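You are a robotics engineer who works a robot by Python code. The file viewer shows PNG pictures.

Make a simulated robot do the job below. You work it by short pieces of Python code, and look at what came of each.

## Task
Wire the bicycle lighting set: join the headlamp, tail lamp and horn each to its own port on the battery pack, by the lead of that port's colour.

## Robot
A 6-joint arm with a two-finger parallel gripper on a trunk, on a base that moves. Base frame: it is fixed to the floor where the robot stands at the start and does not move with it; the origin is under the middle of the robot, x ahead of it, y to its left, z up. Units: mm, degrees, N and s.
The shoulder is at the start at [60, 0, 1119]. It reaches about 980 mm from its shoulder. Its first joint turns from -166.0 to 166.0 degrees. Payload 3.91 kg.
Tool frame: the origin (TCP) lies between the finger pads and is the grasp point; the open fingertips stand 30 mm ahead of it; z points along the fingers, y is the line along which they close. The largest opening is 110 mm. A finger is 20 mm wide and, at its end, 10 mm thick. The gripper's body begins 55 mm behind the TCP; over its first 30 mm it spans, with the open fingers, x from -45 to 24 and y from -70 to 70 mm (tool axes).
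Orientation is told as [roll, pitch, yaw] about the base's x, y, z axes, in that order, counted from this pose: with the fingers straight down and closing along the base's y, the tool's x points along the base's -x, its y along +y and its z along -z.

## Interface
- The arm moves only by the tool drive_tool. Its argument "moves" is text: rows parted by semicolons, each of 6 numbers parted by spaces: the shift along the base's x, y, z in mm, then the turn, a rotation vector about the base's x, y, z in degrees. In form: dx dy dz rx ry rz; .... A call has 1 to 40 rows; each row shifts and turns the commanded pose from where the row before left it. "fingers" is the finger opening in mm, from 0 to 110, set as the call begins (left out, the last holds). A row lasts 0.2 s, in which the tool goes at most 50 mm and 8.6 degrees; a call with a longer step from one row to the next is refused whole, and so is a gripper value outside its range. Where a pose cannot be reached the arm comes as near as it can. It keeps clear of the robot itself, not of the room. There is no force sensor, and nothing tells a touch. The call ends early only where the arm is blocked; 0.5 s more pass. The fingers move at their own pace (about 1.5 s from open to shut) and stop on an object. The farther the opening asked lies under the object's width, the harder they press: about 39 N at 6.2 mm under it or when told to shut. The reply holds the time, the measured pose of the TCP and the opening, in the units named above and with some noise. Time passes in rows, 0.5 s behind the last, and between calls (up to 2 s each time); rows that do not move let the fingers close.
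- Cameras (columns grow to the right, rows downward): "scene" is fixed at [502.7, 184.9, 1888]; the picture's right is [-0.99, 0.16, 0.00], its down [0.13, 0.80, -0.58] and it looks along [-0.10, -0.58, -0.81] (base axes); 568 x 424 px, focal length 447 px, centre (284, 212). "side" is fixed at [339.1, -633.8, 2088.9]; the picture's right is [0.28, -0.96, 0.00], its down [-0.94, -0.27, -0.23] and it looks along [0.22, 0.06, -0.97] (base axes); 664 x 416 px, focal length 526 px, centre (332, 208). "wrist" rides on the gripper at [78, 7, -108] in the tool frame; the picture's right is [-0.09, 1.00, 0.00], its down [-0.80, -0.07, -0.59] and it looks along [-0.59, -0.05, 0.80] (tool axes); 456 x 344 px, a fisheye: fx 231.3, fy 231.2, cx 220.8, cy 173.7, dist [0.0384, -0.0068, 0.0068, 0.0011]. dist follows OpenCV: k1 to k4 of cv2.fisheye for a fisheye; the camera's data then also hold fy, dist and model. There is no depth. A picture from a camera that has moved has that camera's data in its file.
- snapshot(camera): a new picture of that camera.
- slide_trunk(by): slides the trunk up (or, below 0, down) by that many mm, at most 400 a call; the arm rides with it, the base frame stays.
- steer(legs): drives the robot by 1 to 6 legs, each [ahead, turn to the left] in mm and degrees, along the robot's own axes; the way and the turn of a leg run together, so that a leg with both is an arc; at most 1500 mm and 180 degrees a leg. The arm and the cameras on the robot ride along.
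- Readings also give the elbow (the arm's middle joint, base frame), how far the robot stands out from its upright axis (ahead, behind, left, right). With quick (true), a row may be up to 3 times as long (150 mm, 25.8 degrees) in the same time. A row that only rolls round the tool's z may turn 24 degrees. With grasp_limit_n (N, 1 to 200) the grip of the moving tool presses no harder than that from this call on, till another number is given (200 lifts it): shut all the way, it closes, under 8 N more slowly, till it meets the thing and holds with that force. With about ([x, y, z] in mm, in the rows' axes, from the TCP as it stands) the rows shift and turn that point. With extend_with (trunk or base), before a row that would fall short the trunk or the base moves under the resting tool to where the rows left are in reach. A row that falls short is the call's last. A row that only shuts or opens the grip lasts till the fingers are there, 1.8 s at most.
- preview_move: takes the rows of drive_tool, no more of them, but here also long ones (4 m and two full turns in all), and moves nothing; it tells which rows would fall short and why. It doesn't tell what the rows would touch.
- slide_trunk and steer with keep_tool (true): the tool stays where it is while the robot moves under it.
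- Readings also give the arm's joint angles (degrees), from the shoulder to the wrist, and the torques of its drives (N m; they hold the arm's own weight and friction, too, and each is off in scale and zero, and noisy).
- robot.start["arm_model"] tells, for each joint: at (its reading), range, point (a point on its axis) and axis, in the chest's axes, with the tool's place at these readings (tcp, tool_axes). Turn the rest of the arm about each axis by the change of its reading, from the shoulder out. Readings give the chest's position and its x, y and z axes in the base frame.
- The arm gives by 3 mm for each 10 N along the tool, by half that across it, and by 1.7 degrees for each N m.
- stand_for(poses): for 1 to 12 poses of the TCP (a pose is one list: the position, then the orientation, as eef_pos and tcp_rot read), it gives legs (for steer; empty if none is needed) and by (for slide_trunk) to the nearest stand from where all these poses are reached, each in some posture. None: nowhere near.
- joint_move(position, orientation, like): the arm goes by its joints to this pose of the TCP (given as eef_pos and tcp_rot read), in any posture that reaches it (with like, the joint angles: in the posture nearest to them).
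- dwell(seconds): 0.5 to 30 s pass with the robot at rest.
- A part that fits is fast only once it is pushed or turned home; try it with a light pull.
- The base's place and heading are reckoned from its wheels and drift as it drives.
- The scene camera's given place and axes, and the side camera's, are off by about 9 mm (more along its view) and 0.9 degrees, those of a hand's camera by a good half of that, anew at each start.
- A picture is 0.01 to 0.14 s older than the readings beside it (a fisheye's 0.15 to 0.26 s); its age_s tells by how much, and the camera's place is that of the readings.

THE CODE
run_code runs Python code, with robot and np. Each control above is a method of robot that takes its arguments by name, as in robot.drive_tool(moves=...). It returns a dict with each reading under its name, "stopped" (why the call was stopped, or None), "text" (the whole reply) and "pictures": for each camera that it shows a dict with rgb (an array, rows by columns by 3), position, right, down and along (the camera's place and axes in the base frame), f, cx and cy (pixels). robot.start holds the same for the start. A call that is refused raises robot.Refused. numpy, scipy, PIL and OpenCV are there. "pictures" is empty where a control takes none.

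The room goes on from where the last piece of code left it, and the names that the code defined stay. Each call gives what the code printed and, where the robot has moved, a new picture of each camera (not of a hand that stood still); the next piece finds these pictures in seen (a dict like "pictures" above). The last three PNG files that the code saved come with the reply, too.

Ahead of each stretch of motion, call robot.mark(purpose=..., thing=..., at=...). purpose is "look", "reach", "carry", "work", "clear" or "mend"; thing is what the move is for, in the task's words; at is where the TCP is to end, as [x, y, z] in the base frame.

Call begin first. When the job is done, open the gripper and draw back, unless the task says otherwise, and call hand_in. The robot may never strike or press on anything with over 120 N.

Request:
begin()

```text
The code runs in /workdir/runs/start0.
time_s: 0.0
eef_pos: [-90.8, -413.2, 1210.9]
tcp_rot: [-0.1, 0.0, 0.0]
opening: 109.9
joint angles: [110.2, 6.1, 0.0, 104.9, 0.0, 69.0, -110.2]
joint torques: [1.04, -10.81, 1.47, -8.31, -0.19, 0.07, 0.19]
elbow: [32.5, -74.0, 1513.4]
trunk travel left (down, up): [-544.0, 66.0]
robot x, y, heading: [-2.4, 2.1, 0.0]
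stands out: [260.0, 260.0, 263.0, 482.0]
chest position: [-0.1, -0.0, 1119.7]
chest axes: [[1.0, 0.0, 0.0001], [0.0, 1.0, 0.0], [-0.0001, 0.0, 1.0]]
at 0 s; pictures: scene, wrist, side
```

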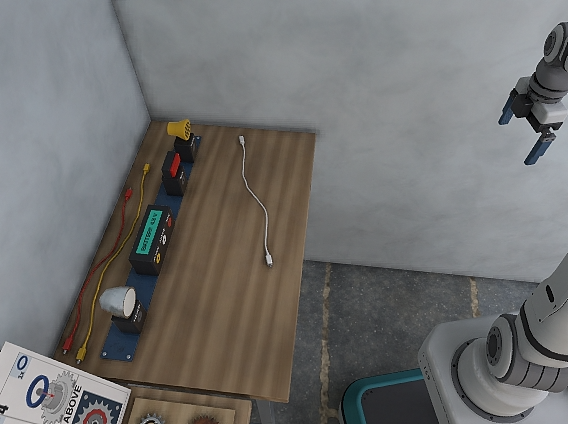

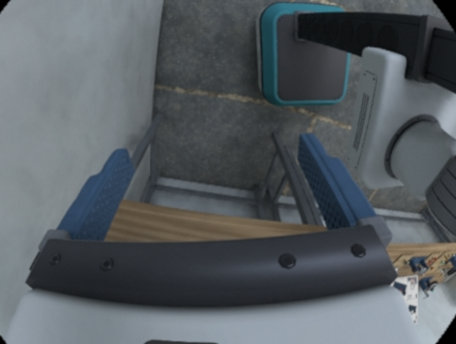

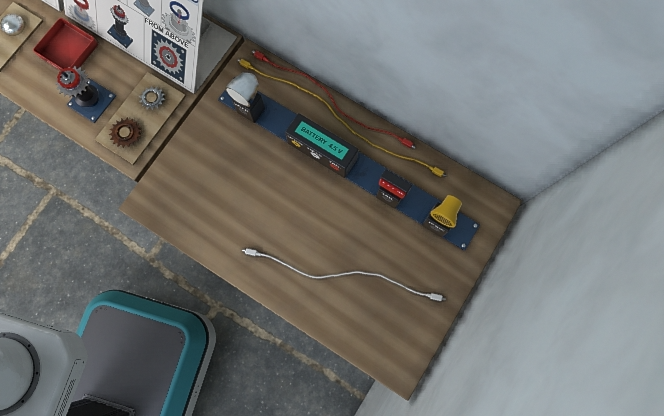

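```python
import numpy as np, cv2
from PIL import Image
s=robot.start
print({k:v for k,v in s.items() if k not in('pictures',)})
for c,p in s['pictures'].items():
    print(c,{k:v for k,v in p.items() if k!='rgb'})
def crop(p,box,k,name):
    im=p['rgb'] if isinstance(p,dict) else p
    im=Image.fromarray(im).crop(box); im=im.resize((im.width*k,im.height*k),Image.BICUBIC); im.save(name)
crop(s['pictures']['scene'],(40,100,330,400),4,'a.png')
crop(s['pictures']['side'],(200,30,520,330),4,'b.png')
```

```text
{'stopped': None, 'text': 'time_s: 0.0\neef_pos: [-90.8, -413.2, 1210.9]\ntcp_rot: [-0.1, 0.0, 0.0]\nopening: 109.9\njoint angles: [110.2, 6.1, 0.0, 104.9, 0.0, 69.0, -110.2]\njoint torques: [1.04, -10.81, 1.47, -8.31, -0.19, 0.07, 0.19]\nelbow: [32.5, -74.0, 1513.4]\ntrunk travel left (down, up): [-544.0, 66.0]\nrobot x, y, heading: [-2.4, 2.1, 0.0]\nstands out: [260.0, 260.0, 263.0, 482.0]\nchest position: [-0.1, -0.0, 1119.7]\nchest axes: [[1.0, 0.0, 0.0001], [0.0, 1.0, 0.0], [-0.0001, 0.0, 1.0]]', 'time_s': 0.0, 'eef_pos': [-90.8, -413.2, 1210.9], 'tcp_rot': [-0.1, 0.0, 0.0], 'opening': 109.9, 'joint angles': [110.2, 6.1, 0.0, 104.9, 0.0, 69.0, -110.2], 'joint torques': [1.04, -10.81, 1.47, -8.31, -0.19, 0.07, 0.19], 'elbow': [32.5, -74.0, 1513.4], 'trunk travel left (down, up)': [-544.0, 66.0], 'robot x, y, heading': [-2.4, 2.1, 0.0], 'stands out': [260.0, 260.0, 263.0, 482.0], 'chest position': [-0.1, -0.0, 1119.7], 'chest axes': [[1.0, 0.0, 0.0001], [0.0, 1.0, 0.0], [-0.0001, 0.0, 1.0]], 'arm_model': {'at': [110.23, 6.11, 0.0, 104.9, 0.0, 68.98, -110.23], 'range': [[-164.0, 164.0], [-84.0, 118.0], [0.0, 0.0], [2.0, 147.0], [-164.0, 164.0], [-115.0, 115.0], [-172.0, 172.0]], 'point': [[60.1, 0.0, -159.9], [60.1, 0.0, 0.1], [55.7, -12.0, 119.5], [32.4, -75.2, 393.9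], [-10.5, -191.6, 386.7], [-91.7, -412.0, 296.5], [-91.7, -412.0, 226.5]], 'axis': [[-0.0001, 0.0, -1.0], [0.9383, -0.3458, -0.0001], [0.0, 0.0, 0.0], [0.9383, -0.3458, -0.0001], [-0.3228, -0.8759, -0.3585], [0.9383, -0.3458, -0.0002], [-0.0002, 0.0, -1.0]], 'slides': [False, False, False, False, False, False, False], 'tcp': [-91.7, -412.0, 91.5], 'tool_axes': [[-1.0, 0.0, 0.0002], [0.0, 1.0, 0.0], [-0.0002, 0.0, -1.0]]}}
scene {'position': array([ 502.7,  184.9, 1888. ]), 'right': array([-0.9867,  0.1625,  0.    ]), 'down': array([ 0.1318,  0.8003, -0.5849]), 'along': array([-0.095 , -0.5771, -0.8111]), 'f': 447.1, 'cx': 284.0, 'cy': 212.0, 'age_s': 0.099}
wrist {'position': array([-167.9, -406.4, 1319.8]), 'right': array([ 8.840e-02,  9.961e-01, -6.000e-04]), 'down': array([ 0.8011, -0.0708,  0.5944]), 'along': array([ 0.592 , -0.0531, -0.8042]), 'f': 231.3, 'cx': 220.8, 'cy': 173.7, 'fy': 231.2, 'dist': array([ 0.0384, -0.0068,  0.0068,  0.0011]), 'model': 'fisheye', 'age_s': 0.253}
side {'position': array([ 339.1, -633.8, 2088.9]), 'right': array([ 0.2774, -0.9608,  0.    ]), 'down': array([-0.9355, -0.2701, -0.2276]), 'along': array([ 0.2187,  0.0631, -0.9737]), 'f': 526.1, 'cx': 332.0, 'cy': 208.0, 'age_s': 0.082}
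at 0 s; pictures: a.png, b.png
```

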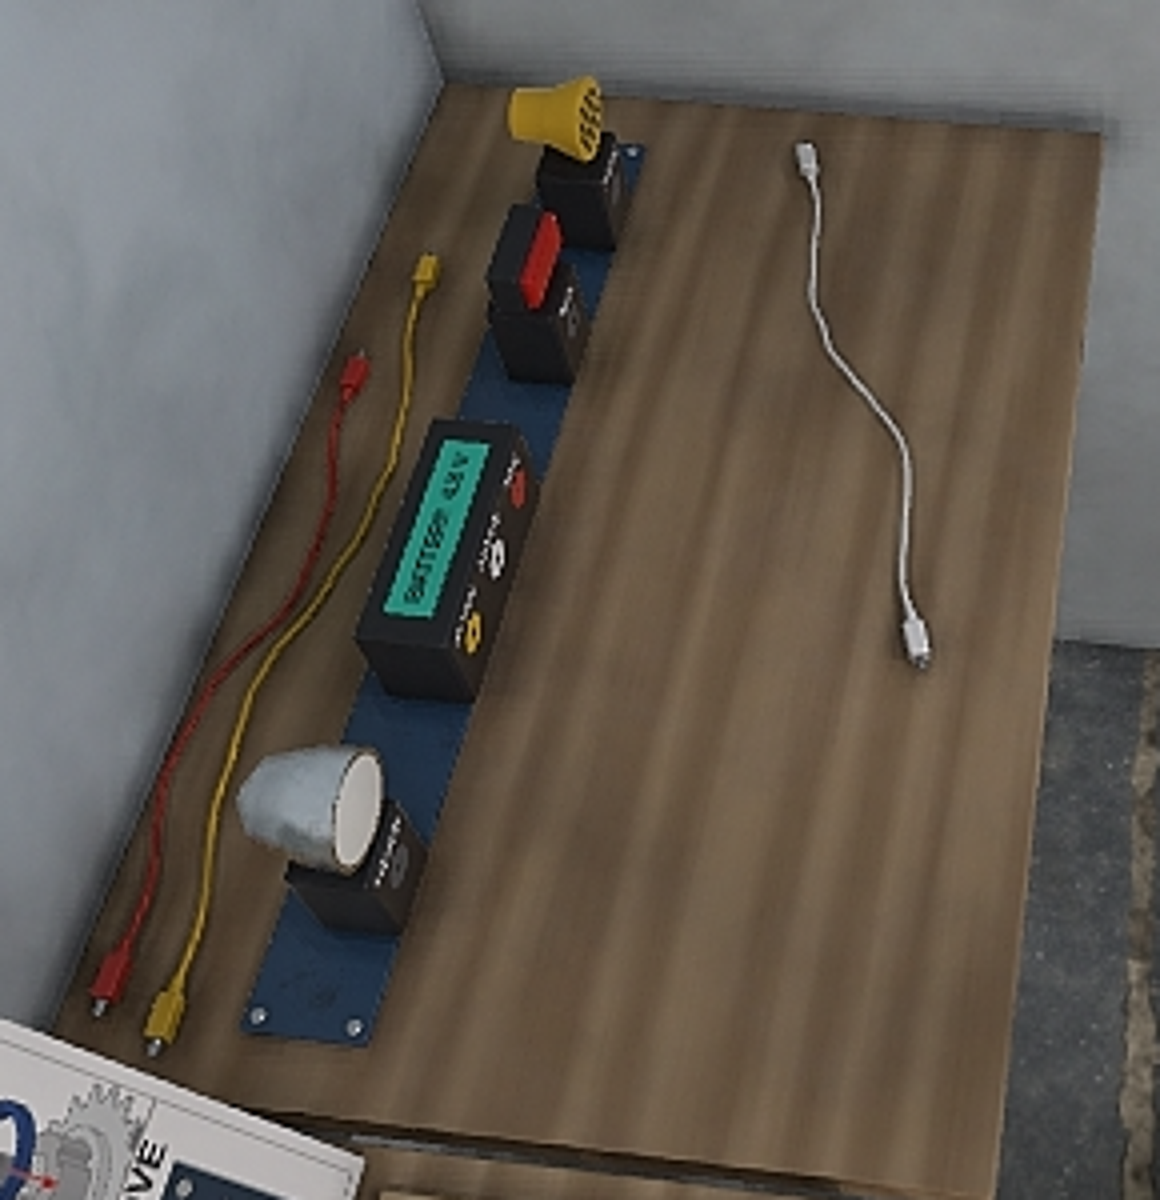

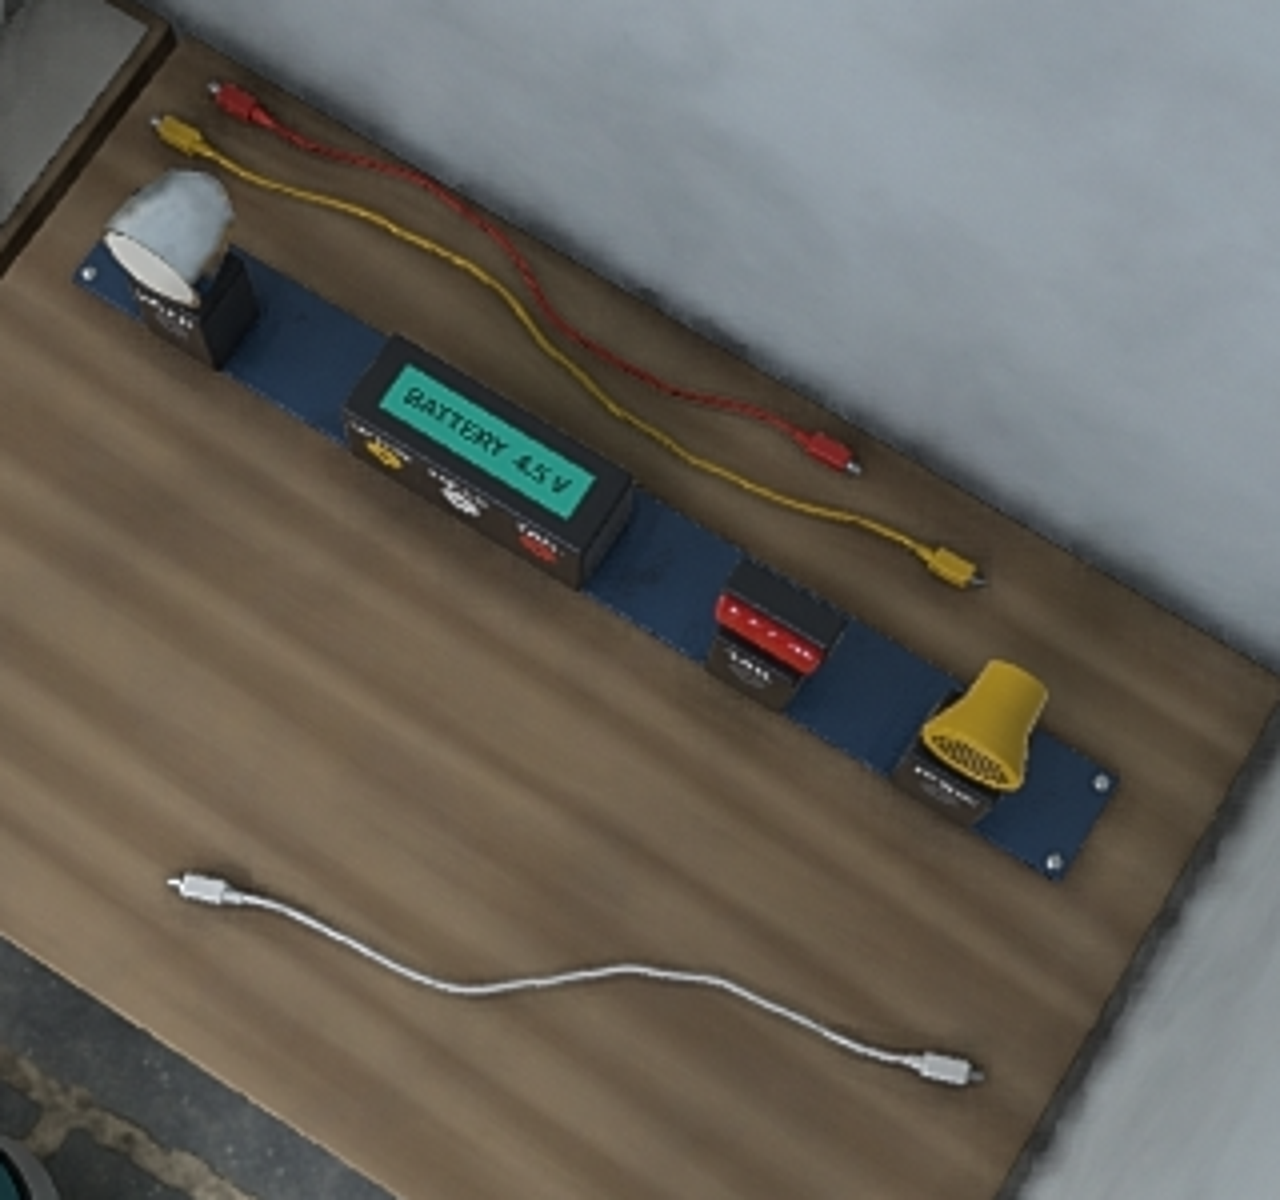

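```python
def avg(cam,n=8):
    ps=[robot.snapshot(camera=cam)['pictures'][cam] for _ in range(n)]
    p=dict(ps[-1]); p['rgb']=np.clip(np.mean([q['rgb'].astype(float) for q in ps],0)+.5,0,255).astype(np.uint8); return p
SC=avg('scene'); SD=avg('side')
def ray(p,u,v):
    if 'dist' in p:
        K=np.array([[p['f'],0,p['cx']],[0,p['fy'],p['cy']],[0,0,1]])
        x,y=cv2.fisheye.undistortPoints(np.array([[[u,v]]],float),K,np.array(p['dist'],float))[0,0]
    else: x,y=(u-p['cx'])/p['f'],(v-p['cy'])/p['f']
    d=x*np.array(p['right'])+y*np.array(p['down'])+np.array(p['along']); return np.array(p['position'],float),d/np.linalg.norm(d)
def tri(rs):
    A=np.zeros((3,3));b=np.zeros(3)
    for o,d in rs:
        M=np.eye(3)-np.outer(d,d);A+=M;b+=M@o
    X=np.linalg.solve(A,b)
    return X,[round(float(np.linalg.norm(np.cross(X-o,d))),1) for o,d in rs]
def onz(p,u,v,z):
    o,d=ray(p,u,v); return o+d*(z-o[2])/d[2]
def proj(p,X):
    X=np.atleast_2d(np.array(X,float))-p['position']; c=np.stack([X@p['right'],X@p['down'],X@p['along']],1)
    if 'dist' in p:
        r=np.hypot(c[:,0],c[:,1]); th=np.arctan2(r,c[:,2]); k=p['dist']; td=th*(1+k[0]*th**2+k[1]*th**4+k[2]*th**6+k[3]*th**8)
        return np.stack([p['cx']+p['f']*td*c[:,0]/r,p['cy']+p['fy']*td*c[:,1]/r],1)
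    return np.stack([p['cx']+p['f']*c[:,0]/c[:,2],p['cy']+p['f']*c[:,1]/c[:,2]],1)
np.set_printoptions(precision=1,suppress=True,linewidth=150)
pts={'screwA':((258,1016),(None)),'screw L front':((354,1027),(89,273)),'screw R front':((632,152),(1053,861)),
'white L':((916,637),(203,887)),'white R':((806,160),(945,1068)),'yel L':((164,1018),(180,135)),'yel R':((427,272),(952,567)),
'red L':((112,975),(236,102)),'red R':((354,376),(829,450)),'port Y':((472,634),(387,455)),'port W':((497,560),(462,499)),'port R':((518,489),(538,547)),
'headport':((399,864),(170,330)),'tailport':((573,325),(750,677)),'hornport':((617,187),(942,798)),
'green1':((383,612),(408,363)),'green2':((430,618),(378,407)),'green3':((490,444),(568,521)),'green4':((443,439),(596,476)),
'tablecorner':((443,82),(1285,680))}
for k,(a,b) in pts.items():
    if b is None: continue
    X,e=tri([ray(SC,40+a[0]/4-.5,100+a[1]/4-.5),ray(SD,200+b[0]/4-.5,30+b[1]/4-.5)]);print(k,X,e)
for k,a,b in [('tc',(315,133),(409,400)),('tc2',(289,401),(121,209))]:
    print(k,tri([ray(SC,*a),ray(SD,*b)]))
crop(SC,(90,180,200,370),6,'a.png'); crop(SD,(210,60,480,260),5,'b.png')
```

```text
screw L front [ 809.9 -205.2  852.8] [4.9, 4.9]
screw R front [ 610.3 -872.7  871.5] [2.3, 2.3]
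white L [ 454. -399.  870.] [6.4, 6.4]
white R [ 475.3 -839.6  873.4] [3.2, 3.2]
yel L [ 919.6 -229.6  849.4] [4.1, 4.1]
yel R [ 770.4 -774.8  866.7] [2.0, 2.0]
red L [ 949.9 -258.7  854.4] [3.6, 3.6]
red R [ 823.1 -684.7  863.2] [2.7, 2.7]
port Y [ 731.2 -430.1  899. ] [4.0, 4.0]
port W [ 715.1 -481.4  902.8] [4.8, 4.8]
port R [ 699.2 -533.3  905.9] [3.7, 3.7]
headport [ 772.3 -280.4  898.9] [3.1, 3.1]
tailport [ 658.7 -673.2  902.8] [3.5, 3.5]
hornport [ 619.2 -796.1  911.2] [2.3, 2.3]
green1 [ 776.8 -431.8  936.2] [3.9, 3.9]
green2 [ 747.2 -422.8  935.4] [2.8, 2.8]
green3 [ 709.6 -548.4  938.7] [3.0, 3.0]
green4 [ 739.8 -556.5  940. ] [3.0, 3.0]
tablecorner [ 758.6 -982.8  867.6] [0.2, 0.2]
tc (array([ 238.8, -836.2,  867.1]), [5.5, 5.5])
tc2 (array([463.9, -53.9, 833.3]), [11.7, 11.7])
at 0 s; pictures: a.png, b.png
```

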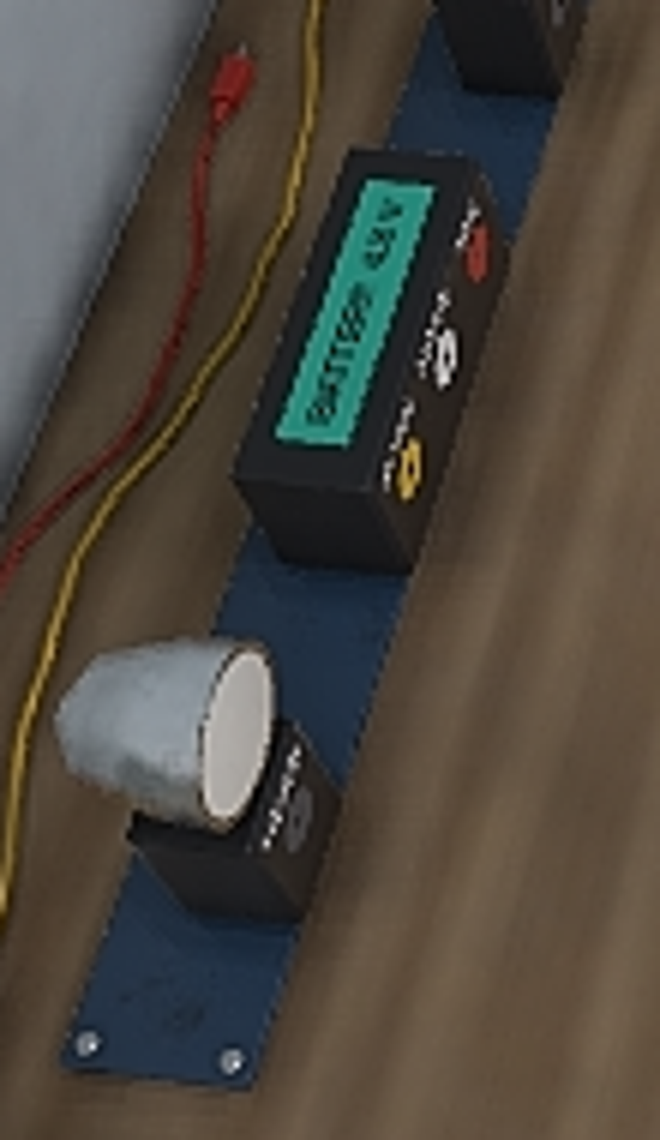

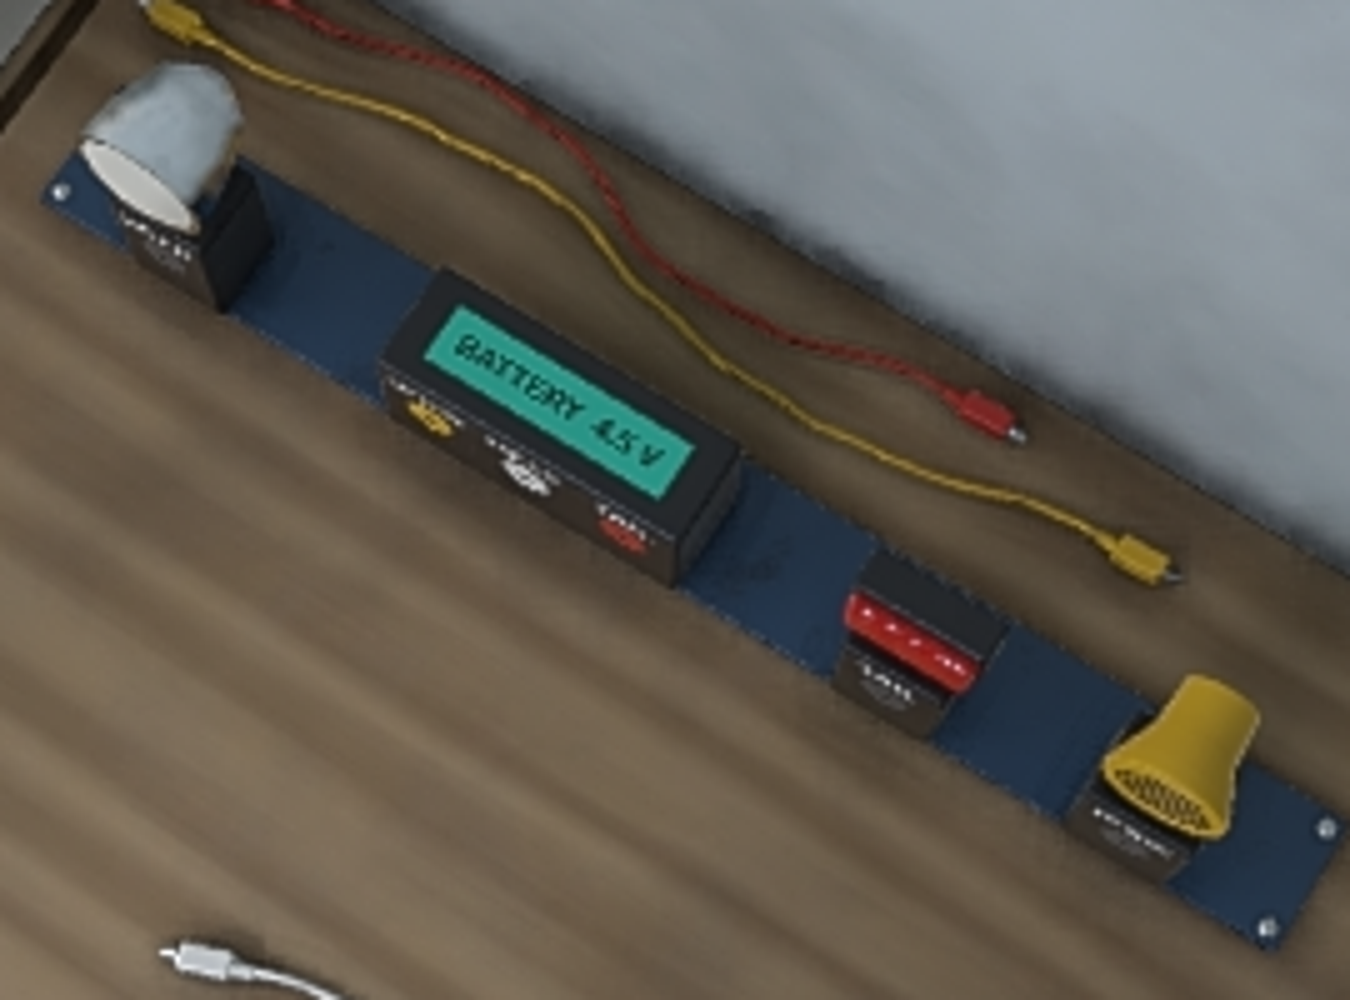

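```python
WR=avg('wrist',4)
crop(SC,(480,10,568,180),7,'a.png'); crop(WR,(0,0,456,344),3,'b.png'); crop(SD,(380,80,664,416),4,'c.png')
```

```text
at 0 s; pictures: a.png, b.png, c.png
```

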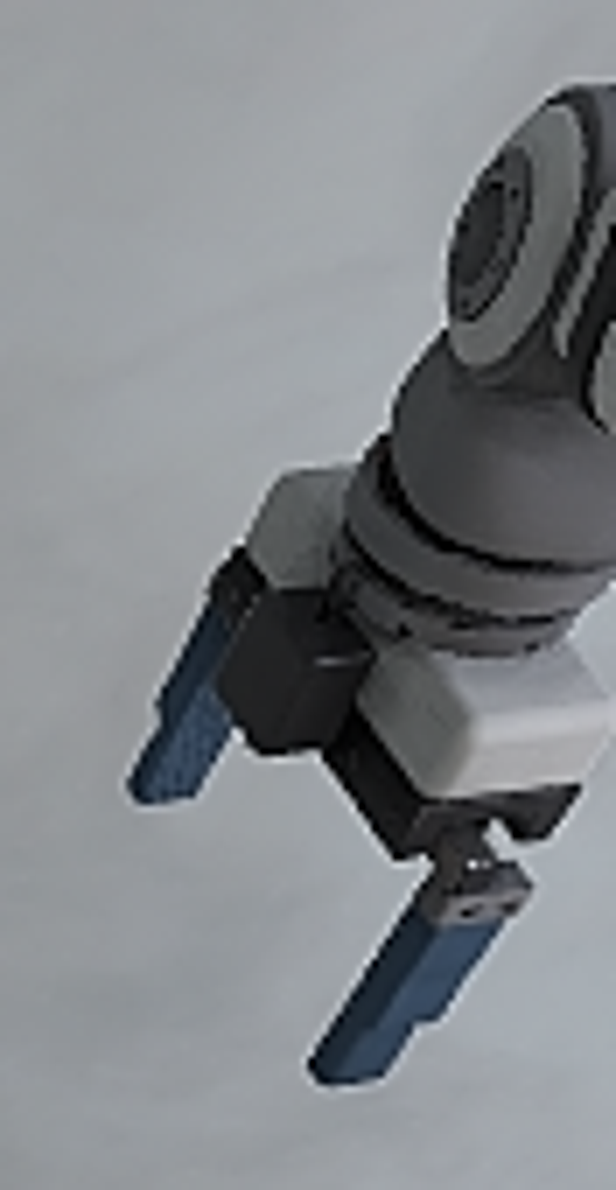

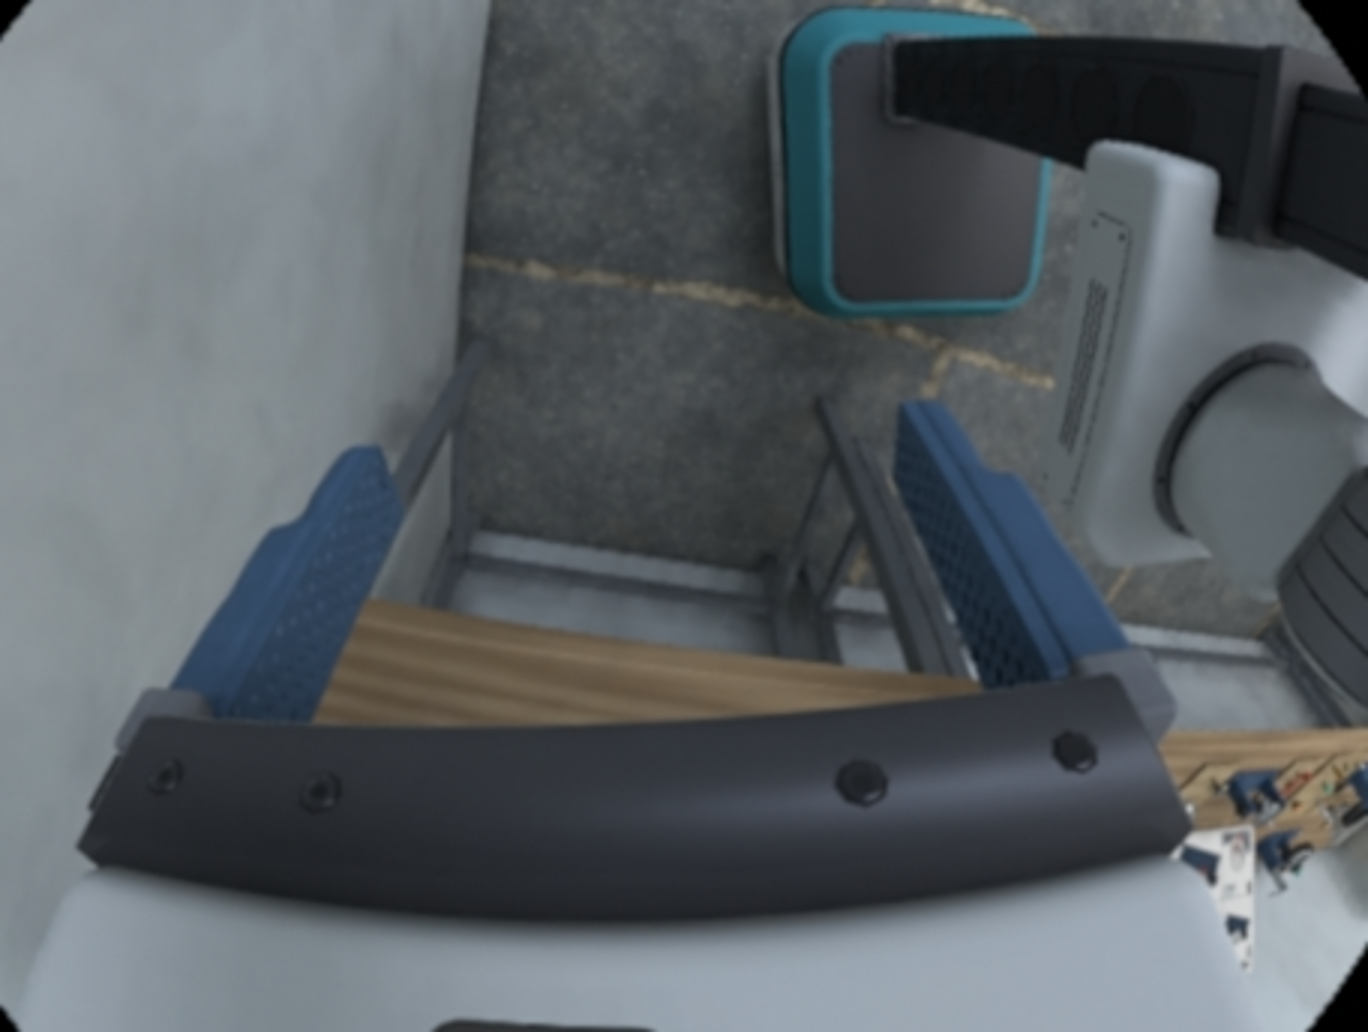

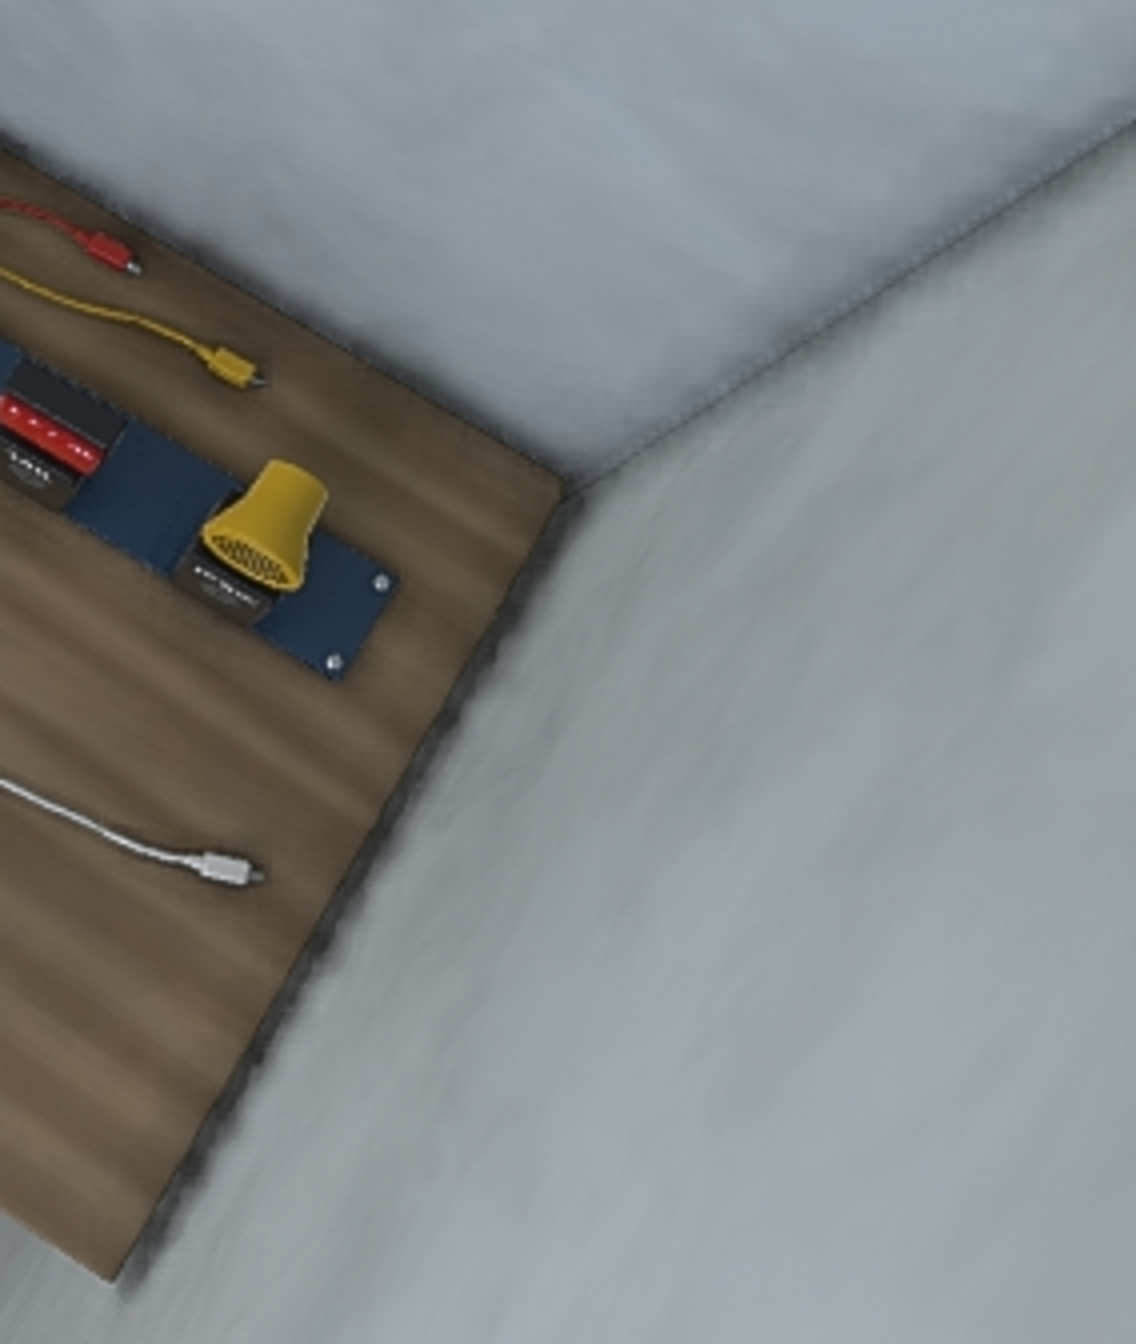

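```python
crop(SC,(100,0,220,200),6,'a.png'); crop(SC,(230,110,340,424),4,'b.png'); crop(SD,(100,10,280,230),6,'c.png')
```

```text
at 0 s; pictures: a.png, b.png, c.png
```

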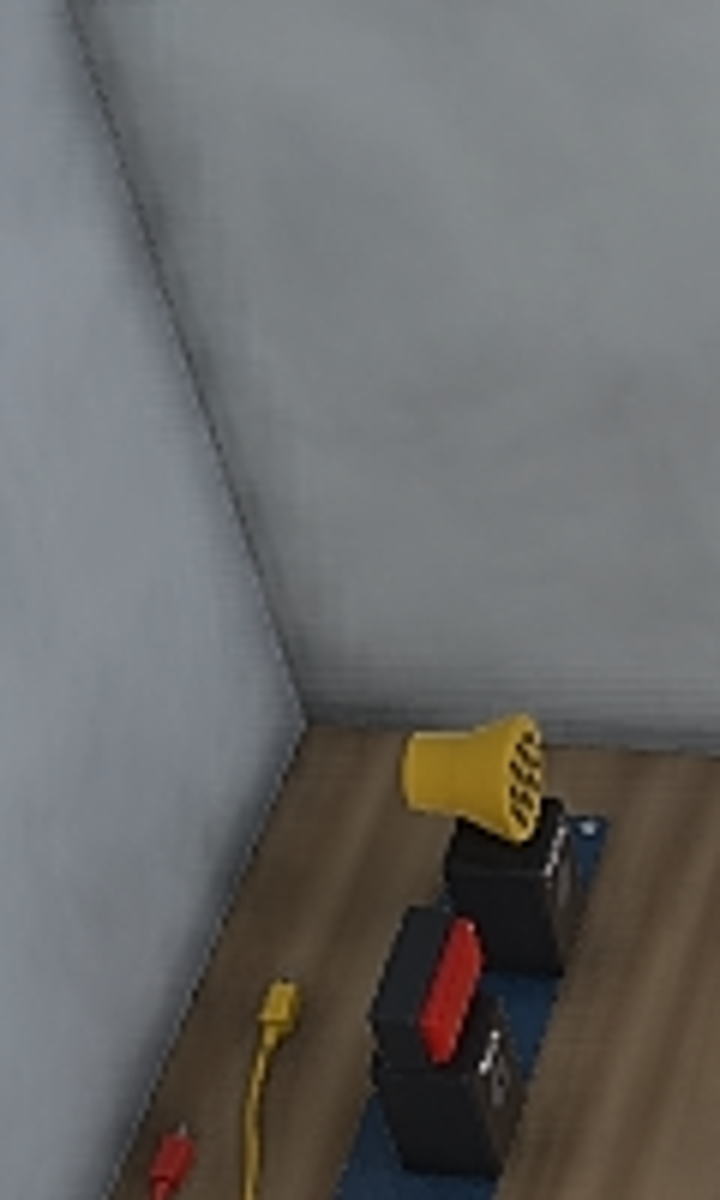

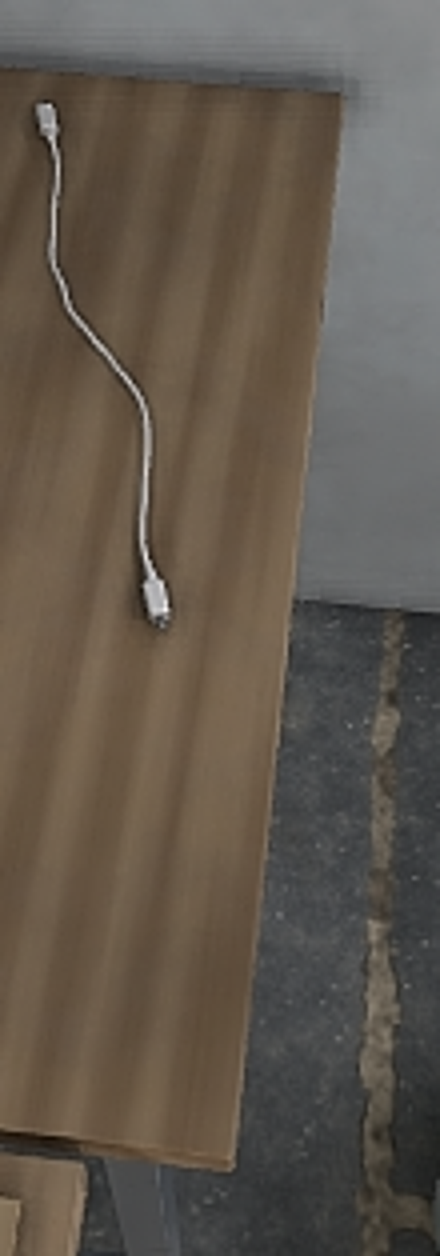

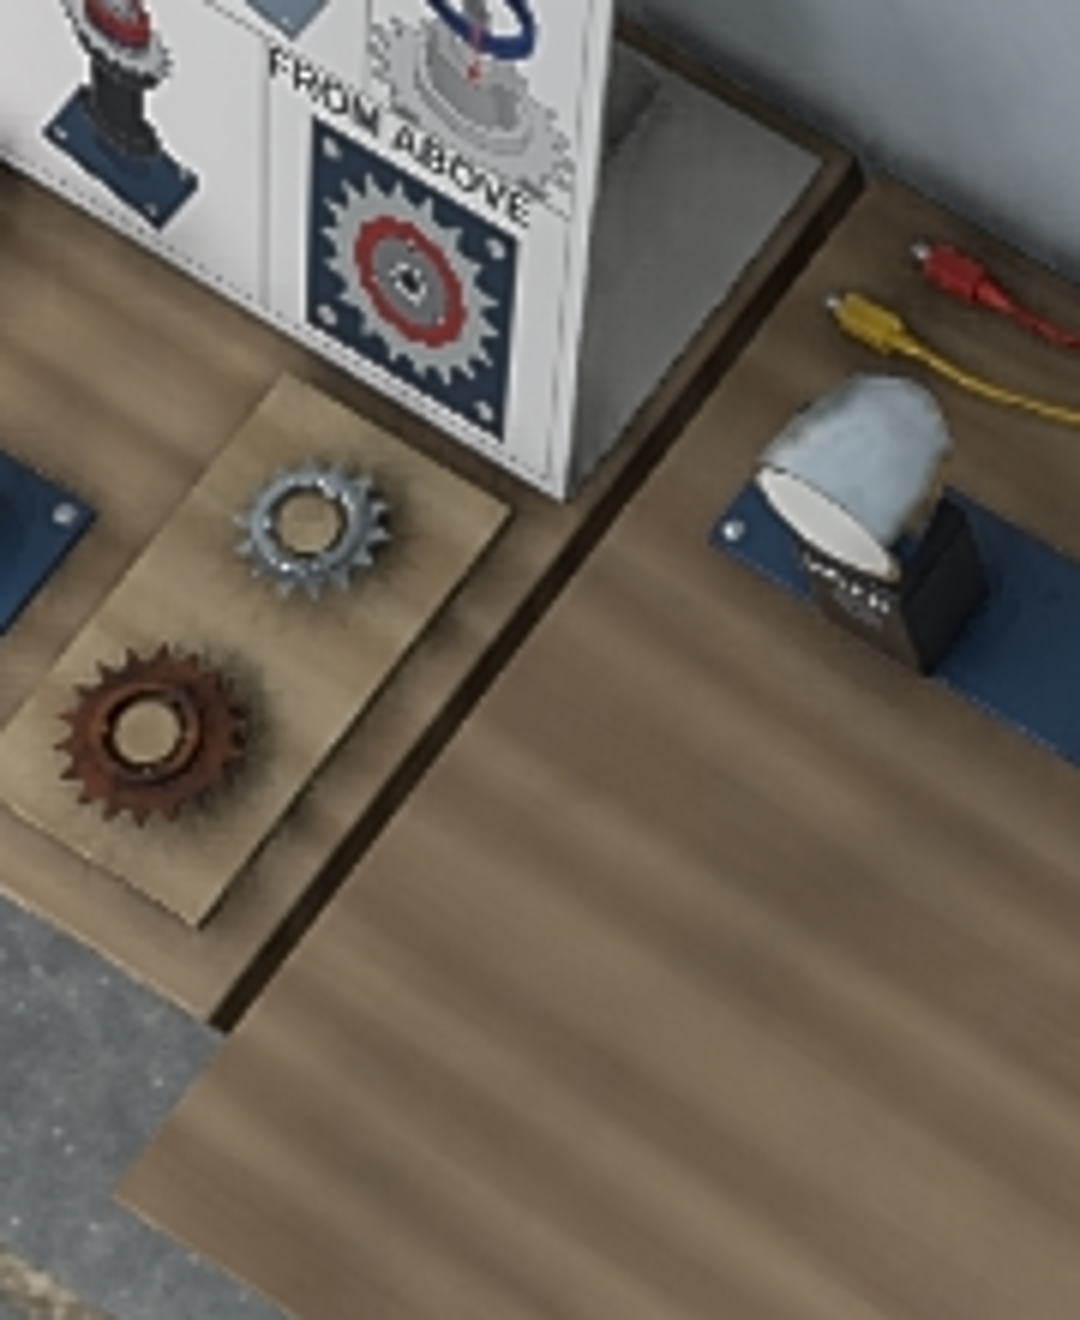

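```python
from scipy.optimize import least_squares
from scipy.spatial.transform import Rotation as Rot
def corr(p,x):
    q=dict(p); R=Rot.from_rotvec(np.radians(x[3:6])).as_matrix()
    q['position']=np.array(p['position'])+x[:3]
    M=np.array([p['right'],p['down'],p['along']]).T; U,_,Vt=np.linalg.svd(M); M=R@U@Vt
    q['right'],q['down'],q['along']=M.T; return q
OB={}
for k,(a,b) in pts.items():
    if b is None or k=='tablecorner': continue
    OB[k]=((40+a[0]/4,100+a[1]/4),(200+b[0]/4,30+b[1]/4))
OB['tBR']=((100+308/6,722/6),(380+566/4,80+483/4))
OB['tFR']=((230+341/4,110+94/4),(380+113/4,80+1281/4))
OB['tFL']=((230+236/4,110+1160/4),(100+116/6,10+1194/6))
names=list(OB)
groups=[['tBR','tFR','tFL'],['white L','white R','yel L','yel R','red L','red R'],['green1','green2','green3','green4'],['port Y','port W','port R'],['screw L front','screw R front']]
X0=np.array([tri([ray(SC,*OB[k][0]),ray(SD,*OB[k][1])])[0] for k in names])
wallpx=[[(100+68/6,0.),(100+305/6,718/6)],[(380+1136/4,80+120/4),(380+570/4,80+497/4)]]
def res(x):
    a=corr(SC,x[:6]);b=corr(SD,x[6:12]);X=x[14:].reshape(-1,3);r=[x[:3]/7,x[3:6]/.6,x[6:9]/7,x[9:12]/.6]
    r.append(((proj(a,X)-[OB[k][0] for k in names])/.5).ravel()); r.append(((proj(b,X)-[OB[k][1] for k in names])/.5).ravel())
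    D=dict(zip(names,X))
    for g in groups:
        z=np.array([D[k][2] for k in g]); r.append((z-z.mean())/1.)
    r.append([(D['white L'][2]-D['tBR'][2]-10)/3])
    for c,pp in zip((a,b),wallpx):
        for uv in pp:
            o,d=ray(c,*uv); n=np.array([-d[1],d[0]]);n/=np.linalg.norm(n); r.append([n@(x[12:14]-o[:2])/2])
    return np.concatenate(r)
sol=least_squares(res,np.r_[np.zeros(12),770,-990,X0.ravel()]); x=sol.x
print(x[:14],sol.cost); SCc=corr(SC,x[:6]);SDc=corr(SD,x[6:12]); D=dict(zip(names,x[14:].reshape(-1,3)))
v=D['screw L front']-D['screw R front']; yaw0=np.degrees(np.arctan2(v[1],v[0]))-90; print('yaw',yaw0)
v=D['tFL']-D['tFR']; print(np.degrees(np.arctan2(v[1],v[0]))-90)
Rt=Rot.from_euler('z',yaw0,degrees=True).as_matrix(); O=D['port W'].copy(); O[2]=D['tBR'][2]
toT=lambda X:(np.array(X)-O)@Rt
frT=lambda X:np.array(X)@Rt.T+O
for k in names: print(k,D[k],toT(D[k]))
print('wall',toT([*x[12:14],O[2]]),'robot',toT([0,0,0]))
```

```text
[   1.3   -2.5   -8.2    0.1   -0.1   -0.2   -1.3    2.5    8.2    0.6    0.4    0.4  756.  -984.9] 11.436961739813812
yaw -16.152505442981067
-15.981308004958521
screw L front [ 797.4 -193.1  873.2] [ 10.6 288.    7.9]
screw R front [ 604.7 -858.5  873. ] [  10.6 -404.6    7.7]
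white L [ 448.9 -386.4  874.4] [-270.4    5.5    9.2]
white R [ 470.5 -826.7  873.6] [-127.1 -411.4    8.3]
yel L [ 903.4 -216.9  873.5] [119.  294.7   8.2]
yel R [ 762.4 -758.3  873.6] [ 134.2 -264.6    8.4]
red L [ 934.7 -245.8  874.2] [157.1 275.7   8.9]
red R [ 813.5 -667.8  873.5] [ 158.1 -163.4    8.3]
port Y [ 722.1 -415.5  912.3] [ 0.1 53.5 47. ]
port W [ 707.1 -466.9  912.6] [ 0.   0.  47.3]
port R [ 692.  -518.9  912.8] [ -0.1 -54.2  47.5]
headport [ 761.7 -267.3  915.6] [ -3.1 206.9  50.3]
tailport [ 652.4 -658.6  907.3] [   0.8 -199.4   42. ]
hornport [ 613.7 -782.3  912.6] [  -2.  -329.    47.3]
green1 [ 767.5 -417.4  947.3] [44.3 64.3 82.1]
green2 [ 738.2 -408.5  947.2] [13.6 64.7 81.9]
green3 [ 702.  -533.6  947.1] [ 13.6 -65.5  81.8]
green4 [ 732.1 -541.8  947.3] [ 44.8 -65.1  82.1]
tBR [ 751.2 -969.7  865.3] [ 182.2 -470.7    0. ]
tFR [ 234.6 -823.6  864.8] [-354.6 -474.1   -0.4]
tFL [457.7 -44.9 864.6] [-357.   336.    -0.6]
wall [ 191. -484.    0.] robot [-809.1  251.7 -865.3]
at 0 s; pictures: none, as the robot has not moved
```

```python
def ortho(p,xr,yr,z,k,name=None,grid=50):
    xs=np.arange(xr[1],xr[0],-1/k); ys=np.arange(yr[1],yr[0],-1/k)
    Y,X=np.meshgrid(ys,xs); P=frT(np.stack([X.ravel(),Y.ravel(),np.full(X.size,z)],1)); uv=proj(p,P)-.5
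    im=cv2.remap(p['rgb'],uv[:,0].reshape(X.shape).astype('f4'),uv[:,1].reshape(X.shape).astype('f4'),cv2.INTER_CUBIC).copy()
    if grid:
        ov=im.copy()
        for gx in range(int(np.ceil(xr[0]/grid))*grid,int(xr[1])+1,grid):
            r=int(round((xr[1]-gx)*k)); cv2.line(ov,(0,r),(im.shape[1],r),(0,255,255),1); cv2.putText(im,str(gx),(2,r-2),0,.45,(0,255,255),1)
        for gy in range(int(np.ceil(yr[0]/grid))*grid,int(yr[1])+1,grid):
            c=int(round((yr[1]-gy)*k)); cv2.line(ov,(c,0),(c,im.shape[0]),(0,255,255),1); cv2.putText(im,str(gy),(c+2,12),0,.45,(0,255,255),1)
        im=cv2.addWeighted(im,.75,ov,.25,0)
    if name: Image.fromarray(im).save(name)
    return im
ortho(SDc,(-370,210),(-490,350),4,1.7,'a.png'); ortho(SCc,(-370,210),(-490,350),4,1.7,'b.png')
def t2(a,b): # a in scene crop (40,100,4); b in side crop (200,30,4)
    X,e=tri([ray(SCc,40+a[0]/4,100+a[1]/4),ray(SDc,200+b[0]/4,30+b[1]/4)]); return toT(X),e
print('lamp lens',t2((359,808),(153,270)),'lamp rear',t2((238,800),(200,176)))
print('horn mouth',t2((590,118),(972,758)),'horn rear',t2((510,115),(1018,680)))
print('tail top rear L',t2((488,283),(742,560)),'tail top rear R',t2((513,205),(845,617)),'tail front L',t2((533,303),(720,612)))
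print('batt top',t2((358,635),(392,335)),t2((433,420),(637,478)),t2((453,643),(345,403)),t2((520,424),(583,555)))
```

```text
lamp lens (array([  0.7, 206.2, 124.4]), [0.3, 0.3]) lamp rear (array([ 60.9, 212.9, 134. ]), [0.7, 0.7])
horn mouth (array([   6.4, -327.6,  118. ]), [0.8, 0.8]) horn rear (array([  61.7, -326.7,  115. ]), [2.4, 2.4])
tail top rear L (array([  34.3, -165.4,  121.7]), [0.4, 0.4]) tail top rear R (array([  34.1, -229.9,  128.1]), [1.0, 1.0]) tail front L (array([   8.8, -168.9,  100.5]), [0.0, 0.0])
batt top (array([53.6, 81.8, 83.2]), [0.4, 0.4]) (array([ 58.8, -84.3,  75. ]), [0.0, 0.0]) (array([-0.1, 80.6, 83.2]), [4.2, 4.2]) (array([  0.3, -83.9,  80.4]), [1.0, 1.0])
at 0 s; pictures: a.png, b.png
```

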